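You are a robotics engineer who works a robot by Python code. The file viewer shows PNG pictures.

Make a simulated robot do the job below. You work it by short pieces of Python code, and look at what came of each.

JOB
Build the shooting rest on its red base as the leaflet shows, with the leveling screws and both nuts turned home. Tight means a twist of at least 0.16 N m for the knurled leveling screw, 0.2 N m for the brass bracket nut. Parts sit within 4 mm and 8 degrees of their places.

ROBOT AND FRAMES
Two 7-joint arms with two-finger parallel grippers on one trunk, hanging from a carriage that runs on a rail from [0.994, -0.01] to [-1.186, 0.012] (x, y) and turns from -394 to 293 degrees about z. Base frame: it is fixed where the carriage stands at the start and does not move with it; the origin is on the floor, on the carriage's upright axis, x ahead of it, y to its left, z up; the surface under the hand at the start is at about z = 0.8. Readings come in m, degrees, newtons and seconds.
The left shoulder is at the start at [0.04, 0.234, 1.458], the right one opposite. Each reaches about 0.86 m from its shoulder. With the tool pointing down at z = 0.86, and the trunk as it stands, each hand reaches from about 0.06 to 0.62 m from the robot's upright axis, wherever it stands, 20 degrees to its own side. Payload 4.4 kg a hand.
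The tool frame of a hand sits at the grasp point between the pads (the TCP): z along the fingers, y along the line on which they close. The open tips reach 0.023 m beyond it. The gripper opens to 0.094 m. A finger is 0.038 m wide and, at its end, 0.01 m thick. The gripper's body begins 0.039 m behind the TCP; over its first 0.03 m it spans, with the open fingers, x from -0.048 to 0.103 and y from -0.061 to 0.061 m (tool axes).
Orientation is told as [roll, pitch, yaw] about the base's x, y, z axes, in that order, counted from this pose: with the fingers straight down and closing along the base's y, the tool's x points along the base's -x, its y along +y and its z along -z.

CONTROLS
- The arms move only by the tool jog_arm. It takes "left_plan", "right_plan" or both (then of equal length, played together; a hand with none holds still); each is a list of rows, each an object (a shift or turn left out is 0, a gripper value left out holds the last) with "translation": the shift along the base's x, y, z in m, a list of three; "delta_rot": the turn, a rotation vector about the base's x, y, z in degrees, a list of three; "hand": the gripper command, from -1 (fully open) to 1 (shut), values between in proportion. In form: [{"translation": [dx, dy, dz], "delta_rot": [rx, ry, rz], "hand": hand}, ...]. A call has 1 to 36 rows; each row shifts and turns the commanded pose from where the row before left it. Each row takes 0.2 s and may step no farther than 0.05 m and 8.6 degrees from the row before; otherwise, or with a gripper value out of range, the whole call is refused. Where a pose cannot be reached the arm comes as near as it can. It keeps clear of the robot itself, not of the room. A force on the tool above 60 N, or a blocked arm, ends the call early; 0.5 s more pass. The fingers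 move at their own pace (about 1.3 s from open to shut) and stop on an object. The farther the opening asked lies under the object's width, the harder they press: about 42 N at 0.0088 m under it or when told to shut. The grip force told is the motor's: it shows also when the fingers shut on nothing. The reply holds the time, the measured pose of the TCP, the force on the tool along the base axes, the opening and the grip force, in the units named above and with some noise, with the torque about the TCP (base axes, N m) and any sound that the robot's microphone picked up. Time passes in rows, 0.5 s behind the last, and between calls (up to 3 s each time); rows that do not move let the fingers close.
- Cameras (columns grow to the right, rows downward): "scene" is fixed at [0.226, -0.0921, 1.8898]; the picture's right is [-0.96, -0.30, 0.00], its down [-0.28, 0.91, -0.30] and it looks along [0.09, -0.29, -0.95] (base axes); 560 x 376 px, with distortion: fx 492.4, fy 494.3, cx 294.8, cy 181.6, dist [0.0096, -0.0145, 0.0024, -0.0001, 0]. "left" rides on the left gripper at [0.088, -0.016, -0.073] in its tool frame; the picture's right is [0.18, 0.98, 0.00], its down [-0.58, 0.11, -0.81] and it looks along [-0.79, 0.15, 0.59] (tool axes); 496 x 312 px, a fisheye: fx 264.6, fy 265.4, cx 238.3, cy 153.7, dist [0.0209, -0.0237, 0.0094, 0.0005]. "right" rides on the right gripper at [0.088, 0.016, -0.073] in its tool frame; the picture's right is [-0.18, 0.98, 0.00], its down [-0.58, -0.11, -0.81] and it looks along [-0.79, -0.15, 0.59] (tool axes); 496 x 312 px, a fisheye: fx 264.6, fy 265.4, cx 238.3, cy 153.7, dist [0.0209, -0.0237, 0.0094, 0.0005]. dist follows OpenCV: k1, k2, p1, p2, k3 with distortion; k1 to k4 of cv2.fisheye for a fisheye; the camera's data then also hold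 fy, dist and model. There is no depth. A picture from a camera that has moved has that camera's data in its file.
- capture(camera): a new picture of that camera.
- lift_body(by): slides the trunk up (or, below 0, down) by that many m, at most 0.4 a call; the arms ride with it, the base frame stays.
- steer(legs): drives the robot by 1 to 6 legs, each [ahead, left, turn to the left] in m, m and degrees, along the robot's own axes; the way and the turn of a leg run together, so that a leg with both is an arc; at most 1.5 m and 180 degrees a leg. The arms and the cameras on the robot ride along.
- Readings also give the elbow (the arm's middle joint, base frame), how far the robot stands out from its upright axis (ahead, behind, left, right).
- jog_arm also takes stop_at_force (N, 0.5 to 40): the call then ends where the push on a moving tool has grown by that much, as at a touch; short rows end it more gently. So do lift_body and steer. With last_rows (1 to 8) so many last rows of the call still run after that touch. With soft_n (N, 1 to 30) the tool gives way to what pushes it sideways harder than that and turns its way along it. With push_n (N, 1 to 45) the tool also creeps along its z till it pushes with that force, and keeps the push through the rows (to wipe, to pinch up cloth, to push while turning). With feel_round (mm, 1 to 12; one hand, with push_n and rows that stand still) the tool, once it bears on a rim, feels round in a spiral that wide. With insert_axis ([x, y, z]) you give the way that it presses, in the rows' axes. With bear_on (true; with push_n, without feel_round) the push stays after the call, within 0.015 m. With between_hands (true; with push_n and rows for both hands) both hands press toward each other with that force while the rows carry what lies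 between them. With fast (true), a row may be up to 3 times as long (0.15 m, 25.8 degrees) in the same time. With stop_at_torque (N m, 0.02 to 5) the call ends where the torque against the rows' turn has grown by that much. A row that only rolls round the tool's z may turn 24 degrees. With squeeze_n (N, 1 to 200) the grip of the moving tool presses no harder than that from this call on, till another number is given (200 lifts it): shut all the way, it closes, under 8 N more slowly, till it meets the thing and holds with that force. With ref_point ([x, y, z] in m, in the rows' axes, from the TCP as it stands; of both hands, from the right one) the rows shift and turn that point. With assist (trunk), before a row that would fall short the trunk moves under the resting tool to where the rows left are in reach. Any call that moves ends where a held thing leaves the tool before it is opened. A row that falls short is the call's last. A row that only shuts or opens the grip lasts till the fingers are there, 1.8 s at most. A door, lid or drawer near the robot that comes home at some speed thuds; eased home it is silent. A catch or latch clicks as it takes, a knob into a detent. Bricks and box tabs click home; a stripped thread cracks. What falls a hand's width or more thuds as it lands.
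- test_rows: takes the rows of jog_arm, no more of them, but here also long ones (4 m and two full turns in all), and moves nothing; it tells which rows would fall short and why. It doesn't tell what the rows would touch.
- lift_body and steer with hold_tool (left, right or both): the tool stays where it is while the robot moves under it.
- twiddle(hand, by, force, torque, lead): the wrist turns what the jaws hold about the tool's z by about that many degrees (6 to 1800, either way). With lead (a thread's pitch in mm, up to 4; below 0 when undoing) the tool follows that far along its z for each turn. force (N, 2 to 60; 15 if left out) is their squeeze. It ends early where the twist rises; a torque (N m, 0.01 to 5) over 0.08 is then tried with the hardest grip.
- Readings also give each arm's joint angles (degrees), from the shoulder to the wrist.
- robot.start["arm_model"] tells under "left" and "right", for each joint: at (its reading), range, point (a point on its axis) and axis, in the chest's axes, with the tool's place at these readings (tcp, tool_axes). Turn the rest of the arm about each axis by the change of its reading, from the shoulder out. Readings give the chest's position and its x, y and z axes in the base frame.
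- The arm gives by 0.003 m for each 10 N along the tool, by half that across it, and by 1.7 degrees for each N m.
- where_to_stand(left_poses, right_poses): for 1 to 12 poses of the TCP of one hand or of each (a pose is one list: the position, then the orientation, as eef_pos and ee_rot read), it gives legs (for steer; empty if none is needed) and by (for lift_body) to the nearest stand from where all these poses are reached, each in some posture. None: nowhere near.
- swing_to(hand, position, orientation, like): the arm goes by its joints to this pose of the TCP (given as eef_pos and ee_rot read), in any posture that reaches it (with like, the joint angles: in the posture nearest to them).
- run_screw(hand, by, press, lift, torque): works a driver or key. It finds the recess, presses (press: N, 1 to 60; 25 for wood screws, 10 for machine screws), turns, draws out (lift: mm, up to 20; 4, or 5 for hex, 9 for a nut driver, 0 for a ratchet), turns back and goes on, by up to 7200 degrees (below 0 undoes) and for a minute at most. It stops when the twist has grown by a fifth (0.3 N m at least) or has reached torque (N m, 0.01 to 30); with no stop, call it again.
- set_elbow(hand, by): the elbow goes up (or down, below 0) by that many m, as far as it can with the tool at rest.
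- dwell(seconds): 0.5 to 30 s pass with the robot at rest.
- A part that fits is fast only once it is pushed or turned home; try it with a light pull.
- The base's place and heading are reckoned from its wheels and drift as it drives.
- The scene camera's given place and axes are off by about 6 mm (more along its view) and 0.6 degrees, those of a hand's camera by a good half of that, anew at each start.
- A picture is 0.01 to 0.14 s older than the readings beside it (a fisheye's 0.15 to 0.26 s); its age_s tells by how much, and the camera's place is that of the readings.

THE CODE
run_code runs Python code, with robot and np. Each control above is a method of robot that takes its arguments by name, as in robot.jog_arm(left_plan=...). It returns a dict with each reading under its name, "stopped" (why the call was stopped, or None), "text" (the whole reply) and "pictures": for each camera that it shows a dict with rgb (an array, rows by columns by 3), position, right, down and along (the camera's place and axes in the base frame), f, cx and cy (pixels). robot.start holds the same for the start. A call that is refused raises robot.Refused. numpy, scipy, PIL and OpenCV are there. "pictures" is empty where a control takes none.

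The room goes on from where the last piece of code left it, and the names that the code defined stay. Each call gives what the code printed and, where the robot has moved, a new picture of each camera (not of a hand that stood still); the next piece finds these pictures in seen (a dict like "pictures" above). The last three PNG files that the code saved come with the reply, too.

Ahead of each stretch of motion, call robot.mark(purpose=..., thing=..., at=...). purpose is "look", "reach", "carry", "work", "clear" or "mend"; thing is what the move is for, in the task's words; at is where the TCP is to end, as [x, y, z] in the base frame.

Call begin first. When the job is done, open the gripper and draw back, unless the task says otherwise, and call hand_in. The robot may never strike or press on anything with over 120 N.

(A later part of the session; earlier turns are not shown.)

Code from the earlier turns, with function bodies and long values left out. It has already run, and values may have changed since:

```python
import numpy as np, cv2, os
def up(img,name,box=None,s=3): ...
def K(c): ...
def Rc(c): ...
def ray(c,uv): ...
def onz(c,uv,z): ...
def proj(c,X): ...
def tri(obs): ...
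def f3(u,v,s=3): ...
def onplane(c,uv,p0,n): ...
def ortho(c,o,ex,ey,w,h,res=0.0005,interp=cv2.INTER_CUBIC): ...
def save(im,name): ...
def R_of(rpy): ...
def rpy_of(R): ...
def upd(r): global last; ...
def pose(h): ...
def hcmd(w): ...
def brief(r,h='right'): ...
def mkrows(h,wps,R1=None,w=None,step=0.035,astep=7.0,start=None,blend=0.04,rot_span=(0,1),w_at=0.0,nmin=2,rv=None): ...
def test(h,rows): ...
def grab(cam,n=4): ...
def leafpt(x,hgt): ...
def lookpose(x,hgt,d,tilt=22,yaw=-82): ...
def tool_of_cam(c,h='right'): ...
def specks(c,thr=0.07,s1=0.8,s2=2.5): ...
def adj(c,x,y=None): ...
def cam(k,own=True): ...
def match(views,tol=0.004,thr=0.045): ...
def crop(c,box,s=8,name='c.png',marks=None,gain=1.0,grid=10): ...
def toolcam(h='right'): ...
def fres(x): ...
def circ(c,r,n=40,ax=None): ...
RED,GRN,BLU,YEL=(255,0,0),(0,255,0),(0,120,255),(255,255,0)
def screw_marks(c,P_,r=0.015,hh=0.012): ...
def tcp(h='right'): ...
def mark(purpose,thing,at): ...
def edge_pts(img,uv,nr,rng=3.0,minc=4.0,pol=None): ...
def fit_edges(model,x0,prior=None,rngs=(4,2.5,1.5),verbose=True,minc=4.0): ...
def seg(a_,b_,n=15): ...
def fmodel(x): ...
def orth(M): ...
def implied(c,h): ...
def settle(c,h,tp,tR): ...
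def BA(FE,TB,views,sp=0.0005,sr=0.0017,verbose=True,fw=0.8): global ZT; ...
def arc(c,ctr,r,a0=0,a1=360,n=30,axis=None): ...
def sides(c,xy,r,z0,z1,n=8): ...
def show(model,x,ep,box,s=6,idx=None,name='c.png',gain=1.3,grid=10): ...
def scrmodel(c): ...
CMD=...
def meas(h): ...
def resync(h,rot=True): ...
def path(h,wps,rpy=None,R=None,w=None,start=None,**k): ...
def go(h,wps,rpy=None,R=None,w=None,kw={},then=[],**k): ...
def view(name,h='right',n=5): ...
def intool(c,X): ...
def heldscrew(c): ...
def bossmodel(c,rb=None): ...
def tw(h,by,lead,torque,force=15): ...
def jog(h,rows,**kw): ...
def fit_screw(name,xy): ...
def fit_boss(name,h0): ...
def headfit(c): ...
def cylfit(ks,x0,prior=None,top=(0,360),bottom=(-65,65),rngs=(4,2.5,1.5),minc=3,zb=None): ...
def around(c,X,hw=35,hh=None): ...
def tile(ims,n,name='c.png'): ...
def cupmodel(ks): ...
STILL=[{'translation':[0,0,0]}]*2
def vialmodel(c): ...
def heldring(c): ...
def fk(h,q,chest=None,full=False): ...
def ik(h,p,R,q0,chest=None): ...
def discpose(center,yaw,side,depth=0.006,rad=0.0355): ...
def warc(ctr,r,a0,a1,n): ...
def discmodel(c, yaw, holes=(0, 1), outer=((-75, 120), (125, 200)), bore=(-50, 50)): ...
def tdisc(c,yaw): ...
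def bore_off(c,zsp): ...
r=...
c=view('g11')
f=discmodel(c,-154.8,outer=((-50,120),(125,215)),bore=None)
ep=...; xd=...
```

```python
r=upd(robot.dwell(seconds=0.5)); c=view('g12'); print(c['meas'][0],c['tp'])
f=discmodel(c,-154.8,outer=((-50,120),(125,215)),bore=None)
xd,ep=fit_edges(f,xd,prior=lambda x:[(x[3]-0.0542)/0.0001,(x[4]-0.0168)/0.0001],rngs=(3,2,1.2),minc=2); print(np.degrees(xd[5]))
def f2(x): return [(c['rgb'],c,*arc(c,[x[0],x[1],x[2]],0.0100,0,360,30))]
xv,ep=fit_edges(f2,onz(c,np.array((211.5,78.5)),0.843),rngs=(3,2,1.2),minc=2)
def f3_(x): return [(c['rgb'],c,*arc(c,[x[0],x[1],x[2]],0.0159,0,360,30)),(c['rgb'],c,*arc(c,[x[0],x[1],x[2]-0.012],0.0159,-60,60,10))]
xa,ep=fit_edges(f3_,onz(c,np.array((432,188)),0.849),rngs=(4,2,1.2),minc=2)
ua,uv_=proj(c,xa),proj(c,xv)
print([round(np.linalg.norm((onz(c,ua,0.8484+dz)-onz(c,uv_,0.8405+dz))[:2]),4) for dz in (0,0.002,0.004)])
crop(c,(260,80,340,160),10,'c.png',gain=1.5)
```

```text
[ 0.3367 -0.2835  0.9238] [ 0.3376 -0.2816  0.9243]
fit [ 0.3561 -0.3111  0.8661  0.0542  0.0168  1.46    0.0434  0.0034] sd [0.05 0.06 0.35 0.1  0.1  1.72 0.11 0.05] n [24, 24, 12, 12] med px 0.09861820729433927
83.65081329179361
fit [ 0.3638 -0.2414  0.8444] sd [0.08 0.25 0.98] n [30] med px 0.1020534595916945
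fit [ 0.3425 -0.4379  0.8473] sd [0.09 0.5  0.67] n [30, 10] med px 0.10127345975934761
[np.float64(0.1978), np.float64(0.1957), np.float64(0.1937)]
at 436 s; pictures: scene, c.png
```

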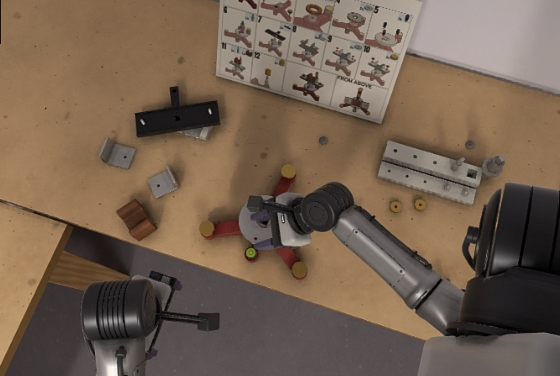

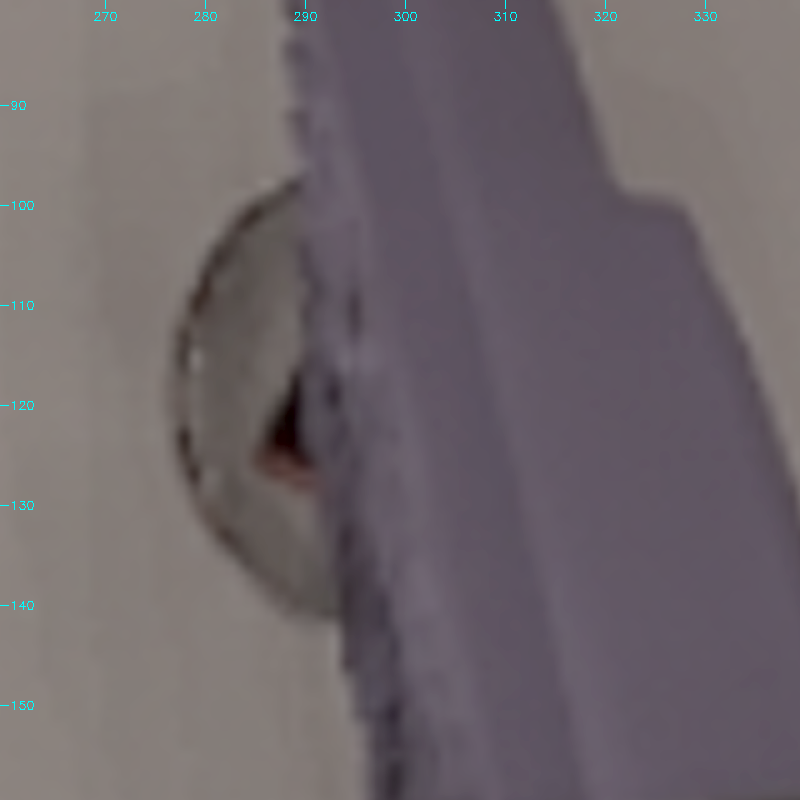

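```python
SET=[{'translation':[0,0,0]}]*4
view('S6','scene')
pins0={'d1':onz(cam('S1'),np.array(f3(1065,623)),0.835),'d2':onz(cam('S1'),np.array(f3(1283,820)),0.835),'d3':onz(cam('S1'),np.array(f3(1338,846)),0.835)}
print(pins0)
ims=[]
for k,n in (('b1','d1'),('b4','d1'),('a1','d1'),('a2','d1'),('e1','d2'),('e1','d3'),('g2','d2'),('a2','d2')):
    c=cam(k); X=pins0[n]; ims.append(crop(c,around(c,X-[0,0,0.015],26),8,None,[(proj(c,np.array([[*X[:2],z] for z in np.arange(0.8,0.851,0.01)])),GRN)],gain=1.6))
tile(ims,4)
```

```text
{'d1': array([ 0.1785, -0.4046,  0.835 ]), 'd2': array([-0.0048, -0.3135,  0.835 ]), 'd3': array([-0.0454, -0.3076,  0.835 ])}
at 436 s; pictures: c.png
```

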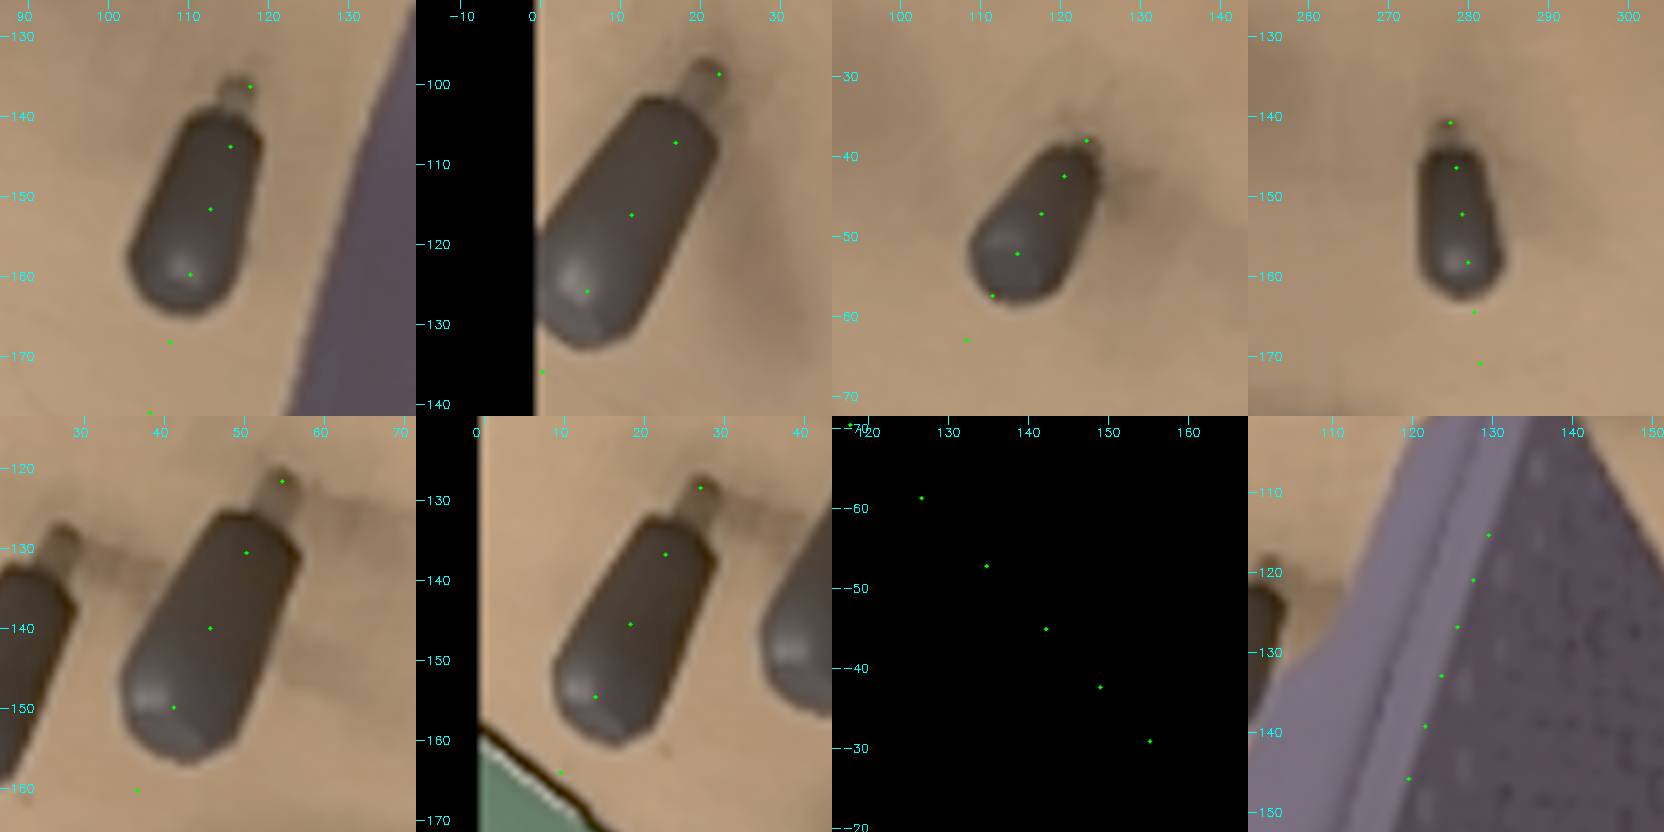

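```python
g=np.array([0.178,-0.4048,0.838]); p=CMD['right'][0]
mark('reach','black pin',g)
rows=path('right',[g+[0.02,0.012,0.09],g+[0,0,0.03]],rpy=[0,0,-70],w=0.034,blend=0.04,rot_span=(0.0,0.85),step=0.035)+SET
t=test('right',rows)
r=jog('right',rows); c=view('h1')
crop(c,(195,10,285,110),10,'c.png',[(proj(c,np.array([[*g[:2],z] for z in np.arange(0.8,0.841,0.01)])),GRN)],gain=1.7)
```

```text
23 rows: every row is in reach
t 440.5 stop: None | right pos [0.1776, -0.4056, 0.8675] rot [0.0, 0.1, -70.3] F [0.5, 0.0, 0.3] M [0.01, 0.04, 0.02] w 0.0339 g 0.2 q [-33.7, 27.0, 4.1, 103.8, 26.3, -70.4, 73.0]
   >> right joints allow a turn about the tool's z of: [130.0, -350.0]
   meas [ 0.179  -0.4061  0.867 ] [  0.03   0.13 -70.23] meas-cmd mm [ 1.  -1.3 -1. ] chest z 1.4605
at 441 s; pictures: scene, right, c.png
```

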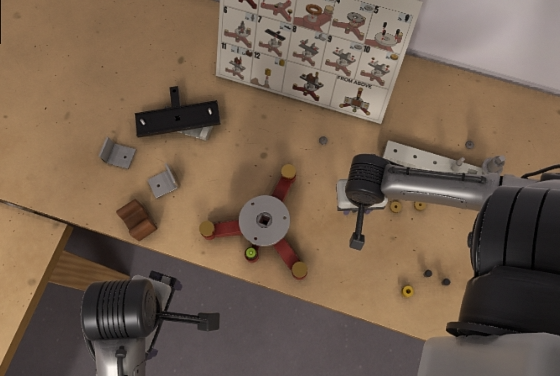

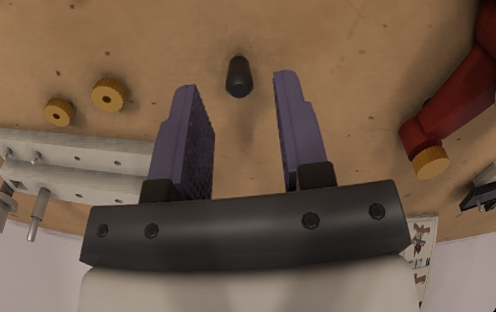

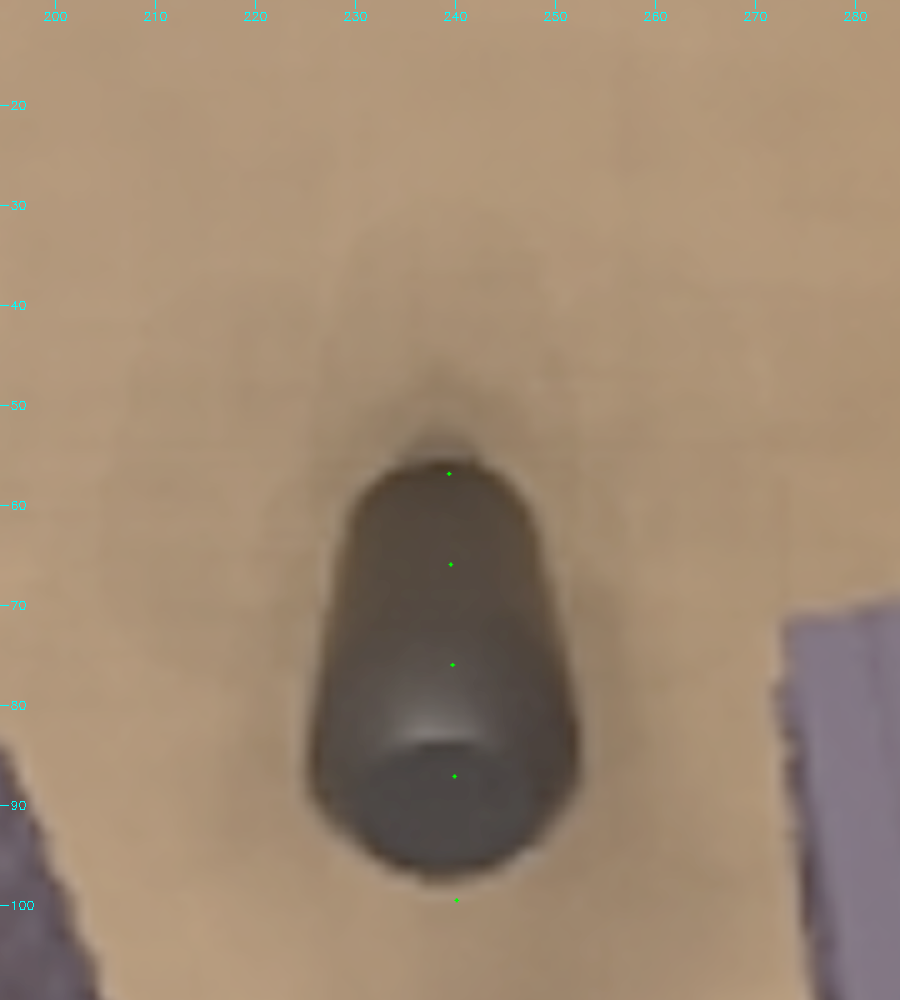

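```python
def cone_sides(c,o_,ax,h0,r0,h1,r1,n=6):
    """silhouette of a frustum on axis ax through o_"""
    ax=np.array(ax,float)/np.linalg.norm(ax); d=np.array(c['position'])-o_; hc=d@ax; e1=d-hc*ax; D=np.linalg.norm(e1); e1/=D; e2=np.cross(ax,e1)
    k=(r1-r0)/(h1-h0); al=np.arccos(np.clip((r0+k*(hc-h0))/D,-1,1)); out=[]
    for s in (1,-1):
        u=np.cos(al)*e1+s*np.sin(al)*e2; out.append(seg(o_+ax*h0+r0*u+0.12*(ax*(h1-h0)+(r1-r0)*u),o_+ax*h1+r1*u-0.12*(ax*(h1-h0)+(r1-r0)*u),n))
    return np.vstack([o[0] for o in out]),np.vstack([o[1] for o in out])
def tarc(c,o_,ax,h,r,a0,a1,n):
    ax=np.array(ax,float)/np.linalg.norm(ax); d=np.array(c['position'])-o_; e1=d-(d@ax)*ax; e1/=np.linalg.norm(e1); e2=np.cross(ax,e1)
    t=np.radians(np.linspace(a0,a1,n,endpoint=(a1-a0<360)))[:,None]
    return o_+ax*h+r*(np.cos(t)*e1+np.sin(t)*e2),-np.sin(t)*e1+np.cos(t)*e2
def pin_items(c,o_,ax,sh,peg=True):
    z1,r1,z2,r2,z3,r3=sh; img=c['rgb']; o_=np.array(o_,float)
    out=[(img,c,*tarc(c,o_,ax,z1,r1,-60,60,9)),(img,c,*cone_sides(c,o_,ax,z1,r1,z2,r2)),(img,c,*tarc(c,o_,ax,z3,r3,140,220,7))]
    if peg: out.append((img,c,*tarc(c,o_,ax,0,0.003,-40,40,4)))
    return out
ca,cb=cam('h1'),cam('e1')
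def f(x): return pin_items(ca,[x[0],x[1],0.8012],[0,0,1],x[4:])+pin_items(cb,[x[2],x[3],0.8],[0,0,1],x[4:])+[(ca['rgb'],ca,*tarc(ca,np.array([x[0],x[1],0.8012]),[0,0,1],x[8],x[9],-40,40,6))]
x,ep=fit_edges(f,[0.1775,-0.4052,-0.0048,-0.3135,0.008,0.006,0.028,0.0076,0.033,0.0047],rngs=(2,1.5,1.2),minc=1.5,prior=lambda x:[(x[6]-0.028)/0.001])
PSH=x[4:].copy(); print(intool(ca,[x[0],x[1],0.8012]))
A=show(f,x,ep,(210,45,270,105),10,idx=[0,1,2,3,8],name=None,gain=1.7);B=show(f,x,ep,(15,110,75,170),10,idx=[4,5,6,7],name=None,gain=1.7); tile([A,B],2)
```

```text
fit [ 0.1773 -0.404  -0.0055 -0.3143  0.0081  0.006   0.028   0.0075  0.0329  0.0049] sd [0.06 0.13 0.32 0.17 0.27 0.11 1.   0.13 0.17 0.06] n [9, 12, 7, 4, 9, 12, 7, 4, 6] med px 0.10273044809031359
[ 0.0009 -0.0004  0.0668]
at 441 s; pictures: c.png
```

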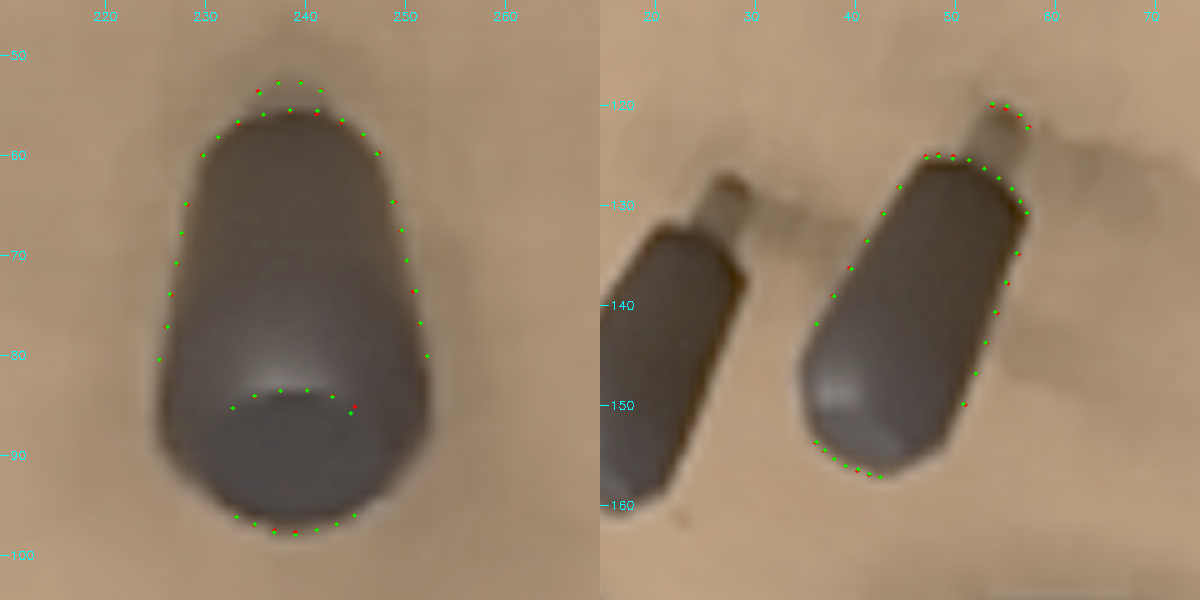

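```python
g=np.array([x[0],x[1],0.8392])
r=go('right',g,step=0.015,then=STILL[:1]+[{'hand':1.0}],kw=dict(squeeze_n=30))
assert 0.011<r['right_gripper_width']<0.017
DC=np.array([0.3561,-0.3112,0.8655]); DPH=83.7
def dhole(j): t=np.radians(DPH+120*j); return DC+0.0434*np.array([np.cos(t),np.sin(t),0])
h0=dhole(-1); p=CMD['right'][0]
mark('carry','black pin',h0+[0,0,0.03])
r=go('right',[p+[0,0,0.085],h0+[0,0,0.07],h0+[0,0,0.048]],rpy=[0,0,-60],blend=0.04,step=0.035,then=SET)
def heldpin(c):
    def f(x): return pin_items(c,x[:3],[x[3],x[4],1],PSH)
    x,ep=fit_edges(f,[*c['tp'][:2],c['tp'][2]-0.038,0,0],rngs=(3,2,1.2),minc=1.5,prior=lambda x:[(c['tp'][2]-x[2]-0.038)/0.0004,x[3]/0.03,x[4]/0.03]); return x,f,ep
c=view('h2'); xp,f,ep=heldpin(c); print('peg tip in tool',intool(c,xp[:3]))
out=show(f,xp,ep,(200,50,280,140),10,gain=1.7)
crop(c,(100,0,400,200),5,'d.png',[(proj(c,circ(DC,0.0542,60)),GRN),(proj(c,circ(h0,0.0034,10)),GRN)],gain=1.3,grid=20)
```

```text
t 442.4 stop: None | right pos [0.178, -0.4038, 0.8395] rot [0.0, 0.2, -70.2] F [0.9, 0.2, -0.6] M [0.01, -0.02, -0.02] w 0.0133 g 26.6 q [-31.6, 25.7, 2.6, 98.0, 25.4, -66.9, 71.4]
   >> right joints allow a turn about the tool's z of: [140.0, -350.0]
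   meas [ 0.1786 -0.4047  0.8393] [  0.05   0.16 -70.2 ] meas-cmd mm [ 1.3 -0.7  0.1] chest z 1.4605
t 445.7 stop: None | right pos [0.3915, -0.3378, 0.9143] rot [0.2, 0.0, -60.4] F [0.0, -0.7, -0.5] M [-0.01, -0.02, 0.01] w 0.0132 g 26.1 q [-0.2, 24.5, -10.3, 92.4, 24.1, -87.6, 70.9]
   >> right joints allow a turn about the tool's z of: [140.0, -280.0]
   meas [ 0.3917 -0.3382  0.9141] [  0.23  -0.04 -60.4 ] meas-cmd mm [ 0.6 -1.4  0.6] chest z 1.4607
fit [ 0.3915 -0.3379  0.8723  0.0096 -0.0663] sd [ 0.19  0.46  0.74 15.33 18.22] n [9, 12, 7, 4] med px 0.14286544462140374
peg tip in tool [-0.001  -0.0003  0.0412]
at 446 s; pictures: scene, right, c.png, d.png
```

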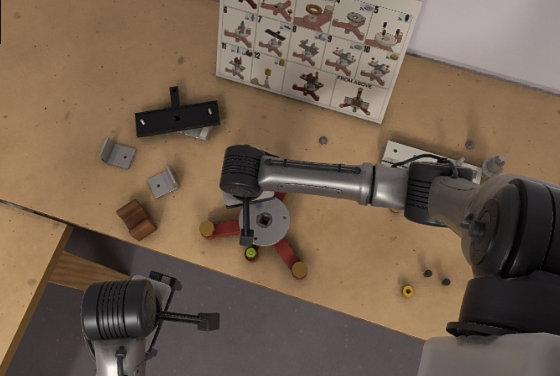

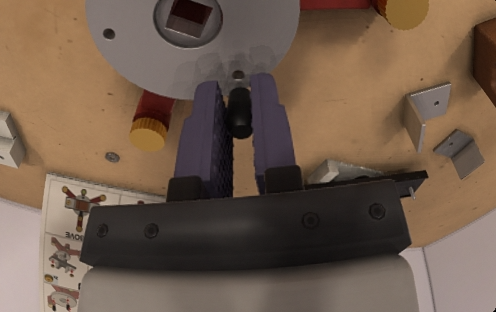

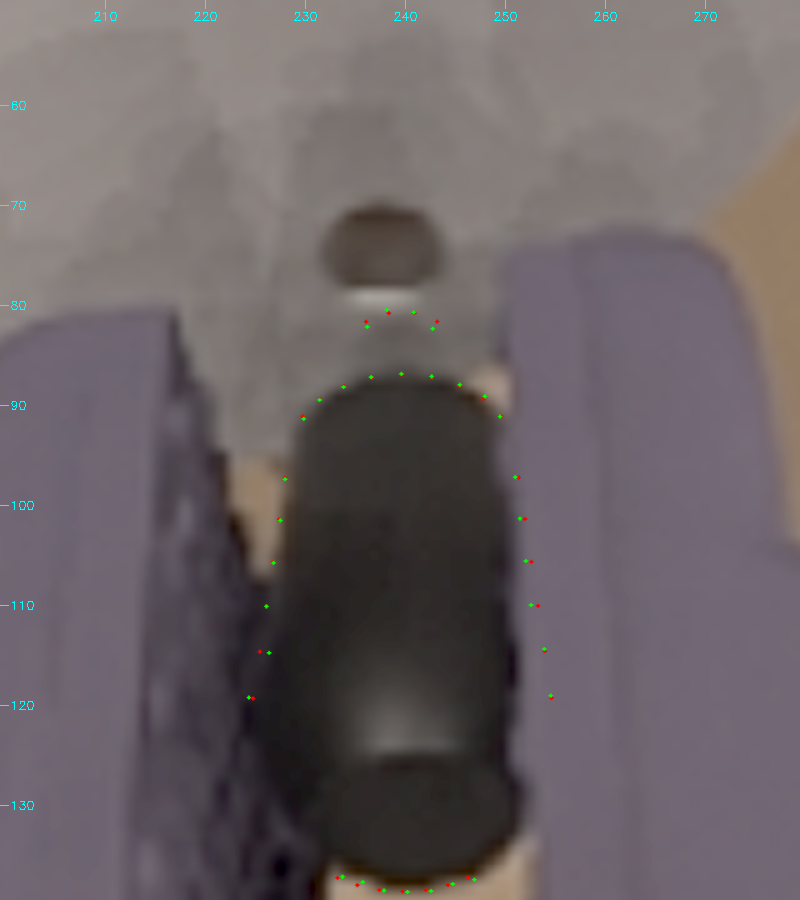

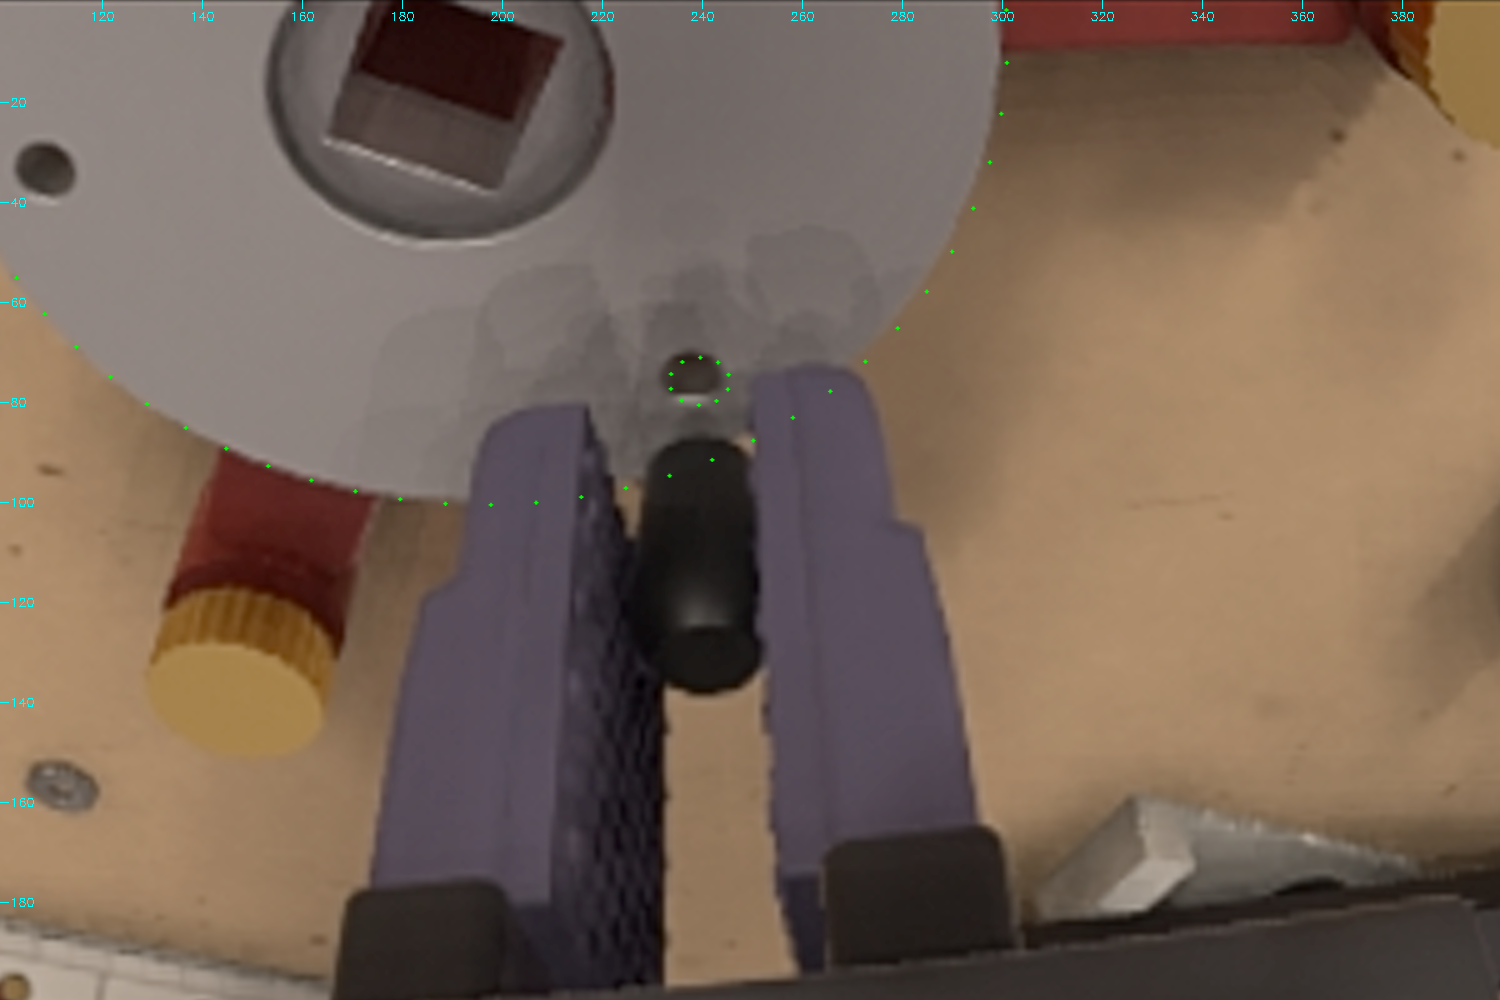

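```python
def heldpin(c,ztip=0.038):
    z1,r1,z2,r2,z3,r3=PSH; img=c['rgb']
    def f(x):
        o_=np.array([x[0],x[1],c['tp'][2]-ztip]); ax=[x[2],x[3],1]
        return [(img,c,*tarc(c,o_,ax,z1,r1,-45,60,11)),(img,c,*tarc(c,o_,ax,z3,r3,135,225,9)),(img,c,*tarc(c,o_,ax,z3,r3,-35,35,5))]
    x,ep=fit_edges(f,[*c['tp'][:2],0,0],rngs=(3,2,1.2),minc=1.5,prior=lambda x:[x[2]/0.05,x[3]/0.05]); return np.array([x[0],x[1],c['tp'][2]-ztip]),x,f,ep
def fit_dhole(c,j,others=(),dz=0.0):
    img=c['rgb']
    def vis(P_,T_):
        uv=proj(c,P_); ok=((uv[:,0]<185)|(uv[:,0]>285)|(uv[:,1]<68))&(uv[:,1]<175)&(uv[:,1]>3); return ok
    okm=vis(*warc(DC,0.0542,0,360,90))
    def f(x):
        X,Y,zt,ph=x; P_,T_=warc([X,Y,zt],0.0542,0,360,90); out=[]
        for jj in (j,)+tuple(others):
            t=ph+jj*2*np.pi/3; out.append((img,c,*arc(c,[X+0.0434*np.cos(t),Y+0.0434*np.sin(t),zt],0.0034,-110,110,12)))
        out.append((img,c,P_[okm],T_[okm])); return out
    x,ep=fit_edges(f,[*DC,np.radians(DPH)],rngs=(4,2,1.2),minc=2,prior=lambda x:[(x[2]-(0.8658+c['tp'][2]-c['meas'][0][2]))/0.0007]); zt=x[2]
    t=x[3]+j*2*np.pi/3; h=np.array([x[0]+0.0434*np.cos(t),x[1]+0.0434*np.sin(t),zt])
    def f2(y): return [(img,c,*arc(c,[y[0],y[1],zt],y[2],-115,115,16))]
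    y,ep2=fit_edges(f2,[h[0],h[1],0.0034],rngs=(1.5,1.2),minc=2,prior=lambda y:[(y[2]-0.0034)/0.0001])
    print('phase',np.degrees(x[3]),'hole by disc',h,'by itself',y); return np.array([y[0],y[1],zt]),y,f2,ep2
tip,xp,f,ep=heldpin(c); A=show(f,xp,ep,(205,55,275,145),9,gain=1.7,name=None)
hole,y,f2,ep2=fit_dhole(c,-1,(1,)); B=show(f2,y,ep2,(205,55,275,145),9,gain=1.7,name=None); tile([A,B],2)
print('tool: tip',intool(c,tip),'hole',intool(c,hole),'hole-tip',hole-tip)
```

```text
fit [ 0.3908 -0.3362  0.0029  0.0153] sd [0.17 0.14 8.46 5.53] n [11, 9, 5] med px 0.09562199383205951
fit [ 0.3551 -0.311   0.8653  1.4601] sd [0.05 0.09 0.09 1.67] n [12, 12, 35] med px 0.10167682527545058
fit [ 0.39   -0.3367  0.0035] sd [0.07 0.11 0.06] n [16] med px 0.08876494077377323
phase 83.65606425055657 hole by disc [ 0.3901 -0.3367  0.8653] by itself [ 0.39   -0.3367  0.0035]
tool: tip [ 0.0007 -0.0001  0.038 ] hole [ 0.0007 -0.001   0.0482] hole-tip [-0.0007 -0.0004 -0.0102]
at 446 s; pictures: c.png
```

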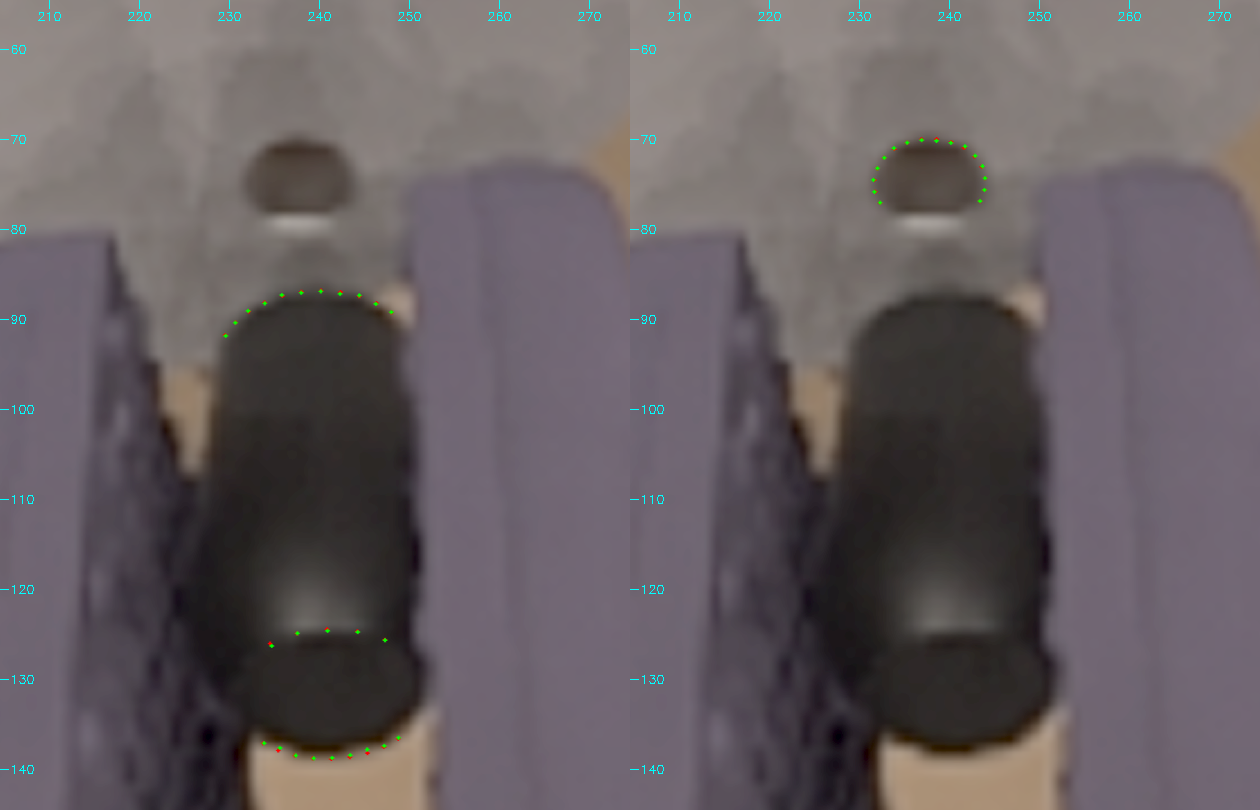

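```python
d=hole-tip; z0=CMD['right'][0][2]
rows=[{'translation':[float(d[0]),float(d[1]),-0.002]}]+[{'translation':[0,0,-0.003]}]*7
r=jog('right',rows,stop_at_force=4); print('went',z0-CMD['right'][0][2],'want',-d[2]+0.008)
c=view('h3'); crop(c,(205,55,275,145),9,'c.png',gain=1.7)
```

```text
t 447.8 stop: stopped in row 8 (right hand): the force on the tool changed by as much as was asked; the commanded pose now lies on the row's line, as far along as the tool got | right pos [0.3914, -0.3387, 0.8969] rot [0.2, -0.2, -60.5] F [-0.2, 1.4, 0.5] M [-0.06, -0.03, 0.01] w 0.0132 g 26.2 q [0.0, 23.8, -10.8, 89.6, 23.3, -85.0, 70.2]
   >> right joints allow a turn about the tool's z of: [140.0, -280.0] | heard: snap
   meas [ 0.3912 -0.3389  0.8974] [  0.25  -0.21 -60.51] meas-cmd mm [ 0.8 -1.6  0. ] chest z 1.4606
went 0.01612819332716542 want 0.018189720663526525
at 448 s; pictures: scene, right, c.png
```

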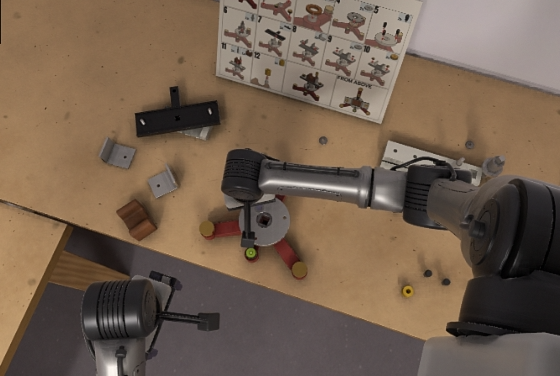

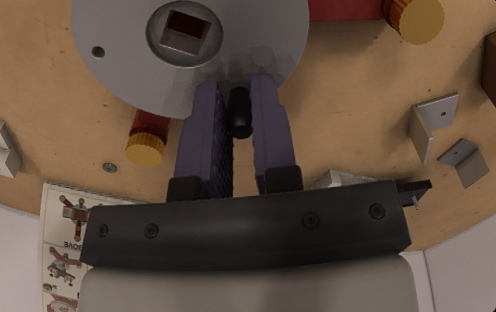

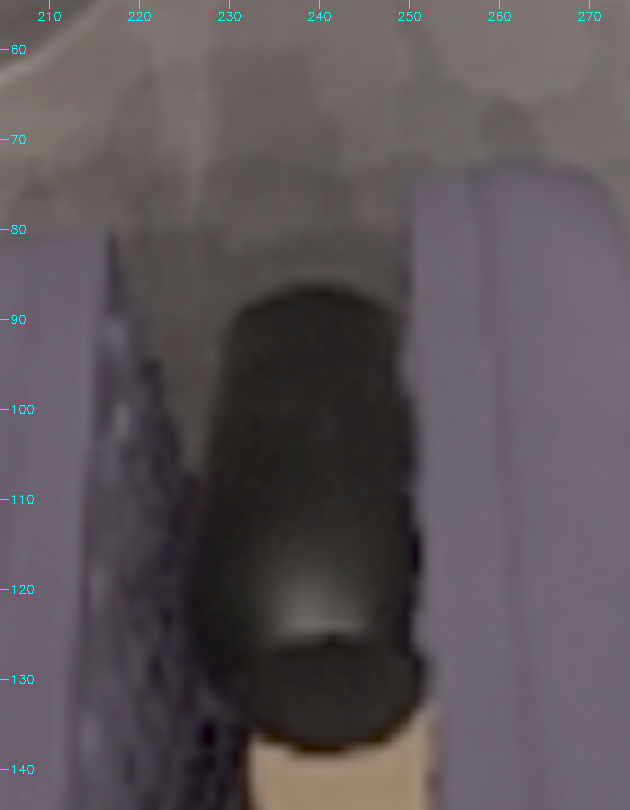

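```python
mark('work','black pin',CMD['right'][0])
r=jog('right',[{'translation':[0,0,-0.002]}]*2+STILL+STILL[:1]); print(r['right_mean force'])
c=view('h4')
def disc_z(c):
    img=c['rgb']; P_,T_=warc(DC,0.0542,0,360,90); uv=proj(c,P_); okm=((uv[:,0]<175)|(uv[:,0]>295)|(uv[:,1]<62))&(uv[:,1]<175)&(uv[:,1]>3)
    def f(x):
        P_,T_=warc(x,0.0542,0,360,90); return [(img,c,P_[okm],T_[okm])]
    x,ep=fit_edges(f,DC-[0,0,c['meas'][0][2]-c['tp'][2]],rngs=(4,2,1.2),minc=2,verbose=False); return intool(c,x)
print('disc centre in tool',disc_z(cam('h2')),disc_z(cam('h3')),disc_z(c))
tile([crop(cam(k),(205,55,275,145),8,None,gain=1.7) for k in ('h3','h4')],2)
```

```text
t 449.1 stop: None | right pos [0.3918, -0.339, 0.8967] rot [0.0, 0.2, -60.4] F [-2.3, 0.6, 8.4] M [0.07, 0.14, 0.03] w 0.0132 g 26.6 q [0.2, 23.7, -10.8, 89.2, 23.6, -85.2, 70.0]
   >> right joints allow a turn about the tool's z of: [140.0, -280.0]
   meas [ 0.3921 -0.3389  0.8965] [ -0.     0.22 -60.42] meas-cmd mm [ 1.8 -1.6  3.1] chest z 1.4607
[-2.24, 0.55, 8.14]
disc centre in tool [ 0.0403 -0.0187  0.0481] [ 0.0405 -0.0178  0.0308] [ 0.0411 -0.0179  0.0304]
at 449 s; pictures: scene, c.png
```

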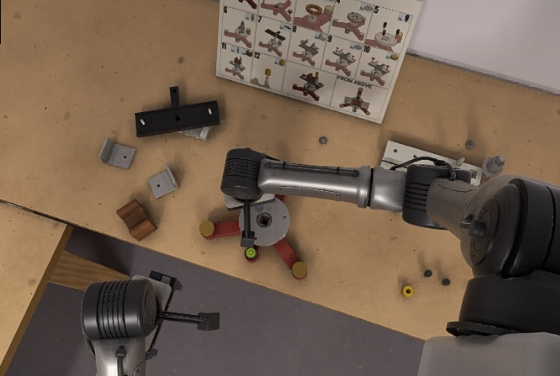

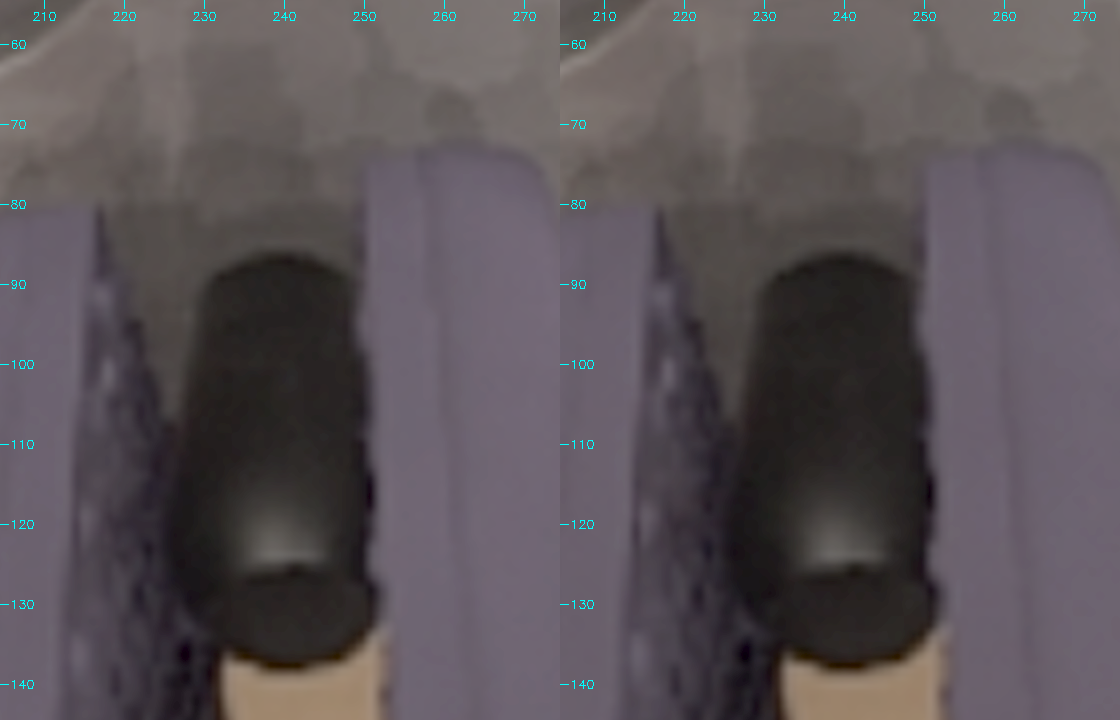

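```python
def release(h,thing,w,unload=0.0):
    mark('clear',thing,CMD[h][0]+[0,0,0.03])
    rows=([{'translation':[0,0,unload]}] if unload else [])+[{'hand':hcmd(w)}]
    return jog(h,rows)
def fit_pin(name,xy):
    c=view(name); zt=0.8003+c['tp'][2]-c['meas'][0][2]
    def f(x): return pin_items(c,[x[0],x[1],x[2]],[0,0,1],PSH)+[(c['rgb'],c,*tarc(c,np.array(x[:3]),[0,0,1],PSH[4],PSH[5],-40,40,6))]
    x,ep=fit_edges(f,[*xy,zt],rngs=(4,2,1.2),minc=1.5,prior=lambda x:[(x[2]-zt)/0.0006]); print('in tool',intool(c,x))
    show(f,x,ep,(205,35,275,115),8,gain=1.7); return x
release('right','black pin',0.034,0.003)
g=np.array([-0.0055,-0.3138,0.8385]); p=CMD['right'][0]
mark('reach','black pin',g)
rows=path('right',[p+[0,0,0.055],g+[0.02,0,0.09],g+[0,0,0.03]],rpy=[0,0,-10],blend=0.04,rot_span=(0.12,0.85),step=0.042)+SET
t=test('right',rows)
if 'every row' in t['text']:
    r=jog('right',rows); x=fit_pin('i1',g[:2])
```

```text
t 450.0 stop: None | right pos [0.3895, -0.3383, 0.8963] rot [-0.2, 0.0, -60.4] F [0.1, 0.3, 0.3] M [0.01, 0.0, -0.01] w 0.0343 g 0.2 q [0.1, 23.7, -10.9, 89.2, 23.4, -85.1, 70.1]
   >> right joints allow a turn about the tool's z of: [140.0, -280.0]
   meas [ 0.3905 -0.3383  0.8958] [ -0.13   0.01 -60.39] meas-cmd mm [ 0.1 -1.  -0.6] chest z 1.4606
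18 rows: every row is in reach
t 453.7 stop: None | right pos [-0.0044, -0.3125, 0.8685] rot [-0.1, -0.1, -10.5] F [-0.3, -0.5, -0.6] M [0.0, -0.01, 0.0] w 0.0343 g 0.0 q [-54.3, 37.9, -19.6, 113.3, 4.5, -50.9, 49.6]
   >> right joints allow a turn about the tool's z of: [130.0, -310.0]
   meas [-0.0043 -0.3131  0.8686] [ -0.11  -0.11 -10.57] meas-cmd mm [1.2 0.7 0.1] chest z 1.4598
fit [-0.0077 -0.3152  0.8013] sd [0.36 0.14 0.52] n [9, 12, 7, 4, 6] med px 0.14262000817383905
in tool [ 0.002  -0.0016  0.0672]
at 454 s; pictures: scene, right, c.png
```

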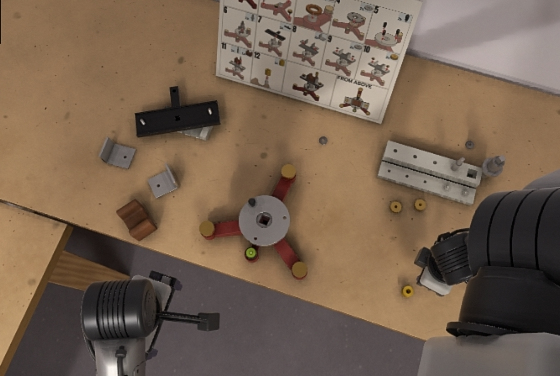

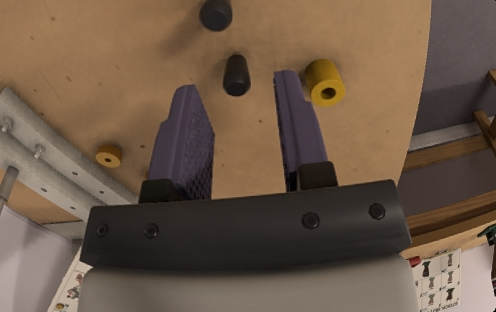

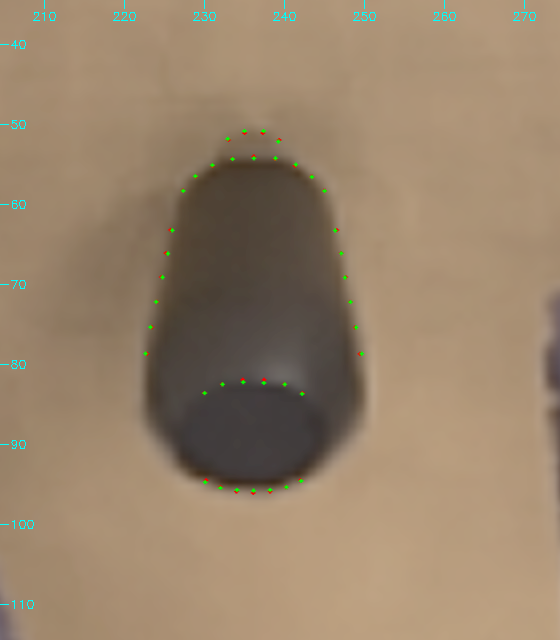

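```python
def pin_carry(x,j,yaw,name,others):
    r=go('right',[x[0],x[1],x[2]+0.038],step=0.015,then=STILL[:1]+[{'hand':1.0}],kw=dict(squeeze_n=30))
    assert 0.011<r['right_gripper_width']<0.017
    h0=dhole(j); p=CMD['right'][0]
    mark('carry','black pin',h0+[0,0,0.03])
    r=go('right',[p+[0,0,0.09],h0+[0,0,0.078],h0+[0,0,0.048]],rpy=[0,0,yaw],blend=0.04,step=0.04,then=SET)
    c=view(name); tip,xp,f,ep=heldpin(c); A=show(f,xp,ep,(205,55,275,145),9,gain=1.7,name=None)
    hole,y,f2,ep2=fit_dhole(c,j,others); B=show(f2,y,ep2,(205,55,275,145),9,gain=1.7,name=None); tile([A,B],2)
    print('tool: tip',intool(c,tip),'hole',intool(c,hole),'hole-tip',hole-tip); return hole,tip
hole,tip=pin_carry(x,1,-20,'i2',(0,))
```

```text
t 456.4 stop: None | right pos [-0.0067, -0.3147, 0.8391] rot [-0.1, -0.1, -10.5] F [-0.3, 0.0, 0.6] M [0.0, -0.04, 0.03] w 0.0134 g 24.0 q [-51.2, 36.1, -21.0, 107.0, 4.8, -47.6, 48.3]
   >> right joints allow a turn about the tool's z of: [130.0, -310.0]
   meas [-0.0063 -0.3151  0.8393] [ -0.12  -0.13 -10.55] meas-cmd mm [1.4 0.1 0.1] chest z 1.4598
t 459.9 stop: None | right pos [0.3168, -0.3292, 0.9136] rot [0.1, 0.0, -20.3] F [0.0, -0.3, 0.1] M [0.0, -0.03, 0.01] w 0.0134 g 24.5 q [-9.2, 35.3, -19.1, 103.4, 29.5, -81.8, 43.7]
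   >> right joints allow a turn about the tool's z of: [170.0, -250.0]
   meas [ 0.3173 -0.3301  0.9133] [  0.12   0.03 -20.26] meas-cmd mm [ 0.9 -1.5 -0.2] chest z 1.4602
fit [ 0.3166 -0.3276 -0.0044 -0.0356] sd [0.16 0.23 7.05 9.6 ] n [11, 9, 5] med px 0.108659339093499
fit [ 0.3551 -0.3107  0.8655  1.4604] sd [0.1  0.05 0.12 2.26] n [12, 12, 56] med px 0.10279844351408403
fit [ 0.3156 -0.3281  0.0034] sd [0.11 0.08 0.06] n [16] med px 0.09890490069051783
phase 83.67364646846877 hole by disc [ 0.3154 -0.3281  0.8655] by itself [ 0.3156 -0.3281  0.0034]
tool: tip [0.0001 0.001  0.038 ] hole [0.0009 0.0001 0.048 ] hole-tip [-0.0011 -0.0005 -0.01  ]
at 460 s; pictures: scene, right, c.png
```

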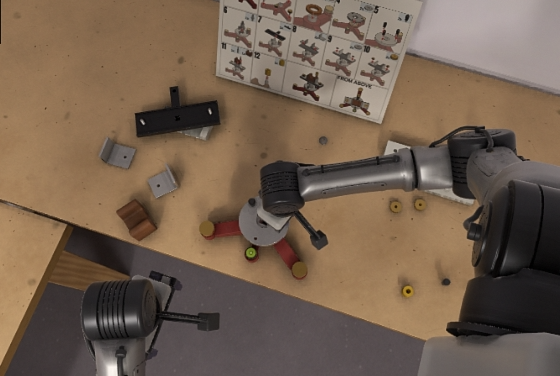

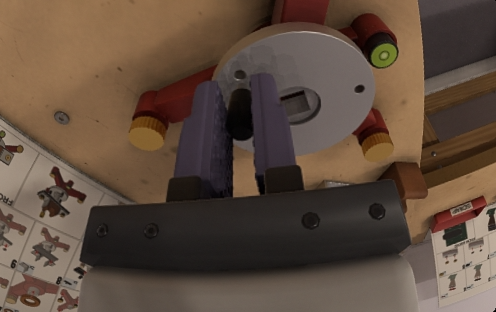

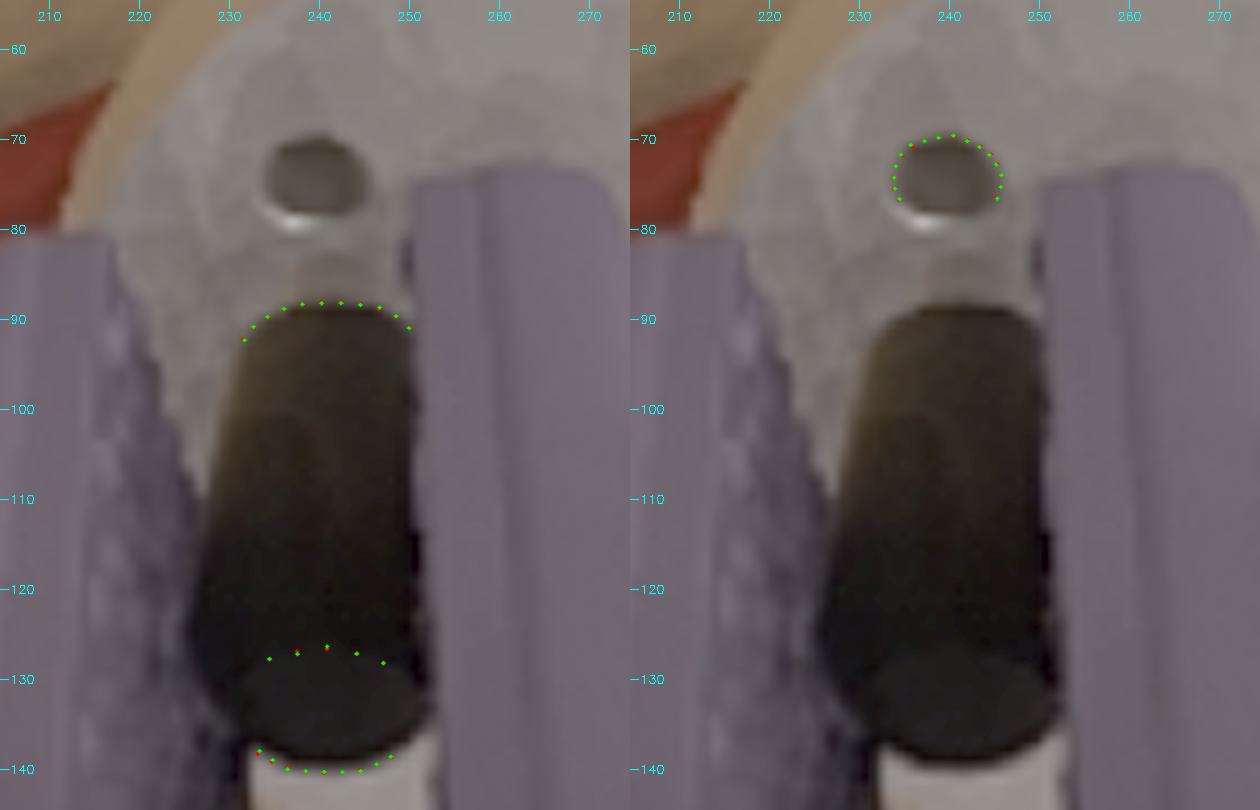

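```python
def pin_insert(hole,tip,name):
    d=hole-tip; z0=CMD['right'][0][2]
    rows=[{'translation':[float(d[0]),float(d[1]),-0.002]}]+[{'translation':[0,0,-0.003]}]*7
    r=jog('right',rows,stop_at_force=6); print('went',z0-CMD['right'][0][2],'want',-d[2]+0.008)
    c=view(name); print('disc in tool',disc_z(c)); crop(c,(205,55,275,145),8,'c.png',gain=1.7); return r
r=pin_insert(hole,tip,'i3')
```

```text
t 462.0 stop: stopped in row 8 (right hand): the force on the tool changed by as much as was asked; the commanded pose now lies on the row's line, as far along as the tool got | right pos [0.3171, -0.3291, 0.8957] rot [-0.1, 0.0, -20.3] F [-0.5, 0.0, 1.4] M [-0.08, 0.03, 0.01] w 0.0134 g 23.8 q [-9.0, 34.4, -19.8, 100.4, 28.6, -79.5, 42.8]
   >> right joints allow a turn about the tool's z of: [170.0, -250.0] | heard: snap
   meas [ 0.3169 -0.331   0.8955] [ -0.03   0.   -20.27] meas-cmd mm [ 1.6 -1.8  0. ] chest z 1.4602
went 0.017954885172940194 want 0.018001035946248793
disc in tool [-0.0306  0.0306  0.0289]
at 462 s; pictures: scene, right, c.png
```

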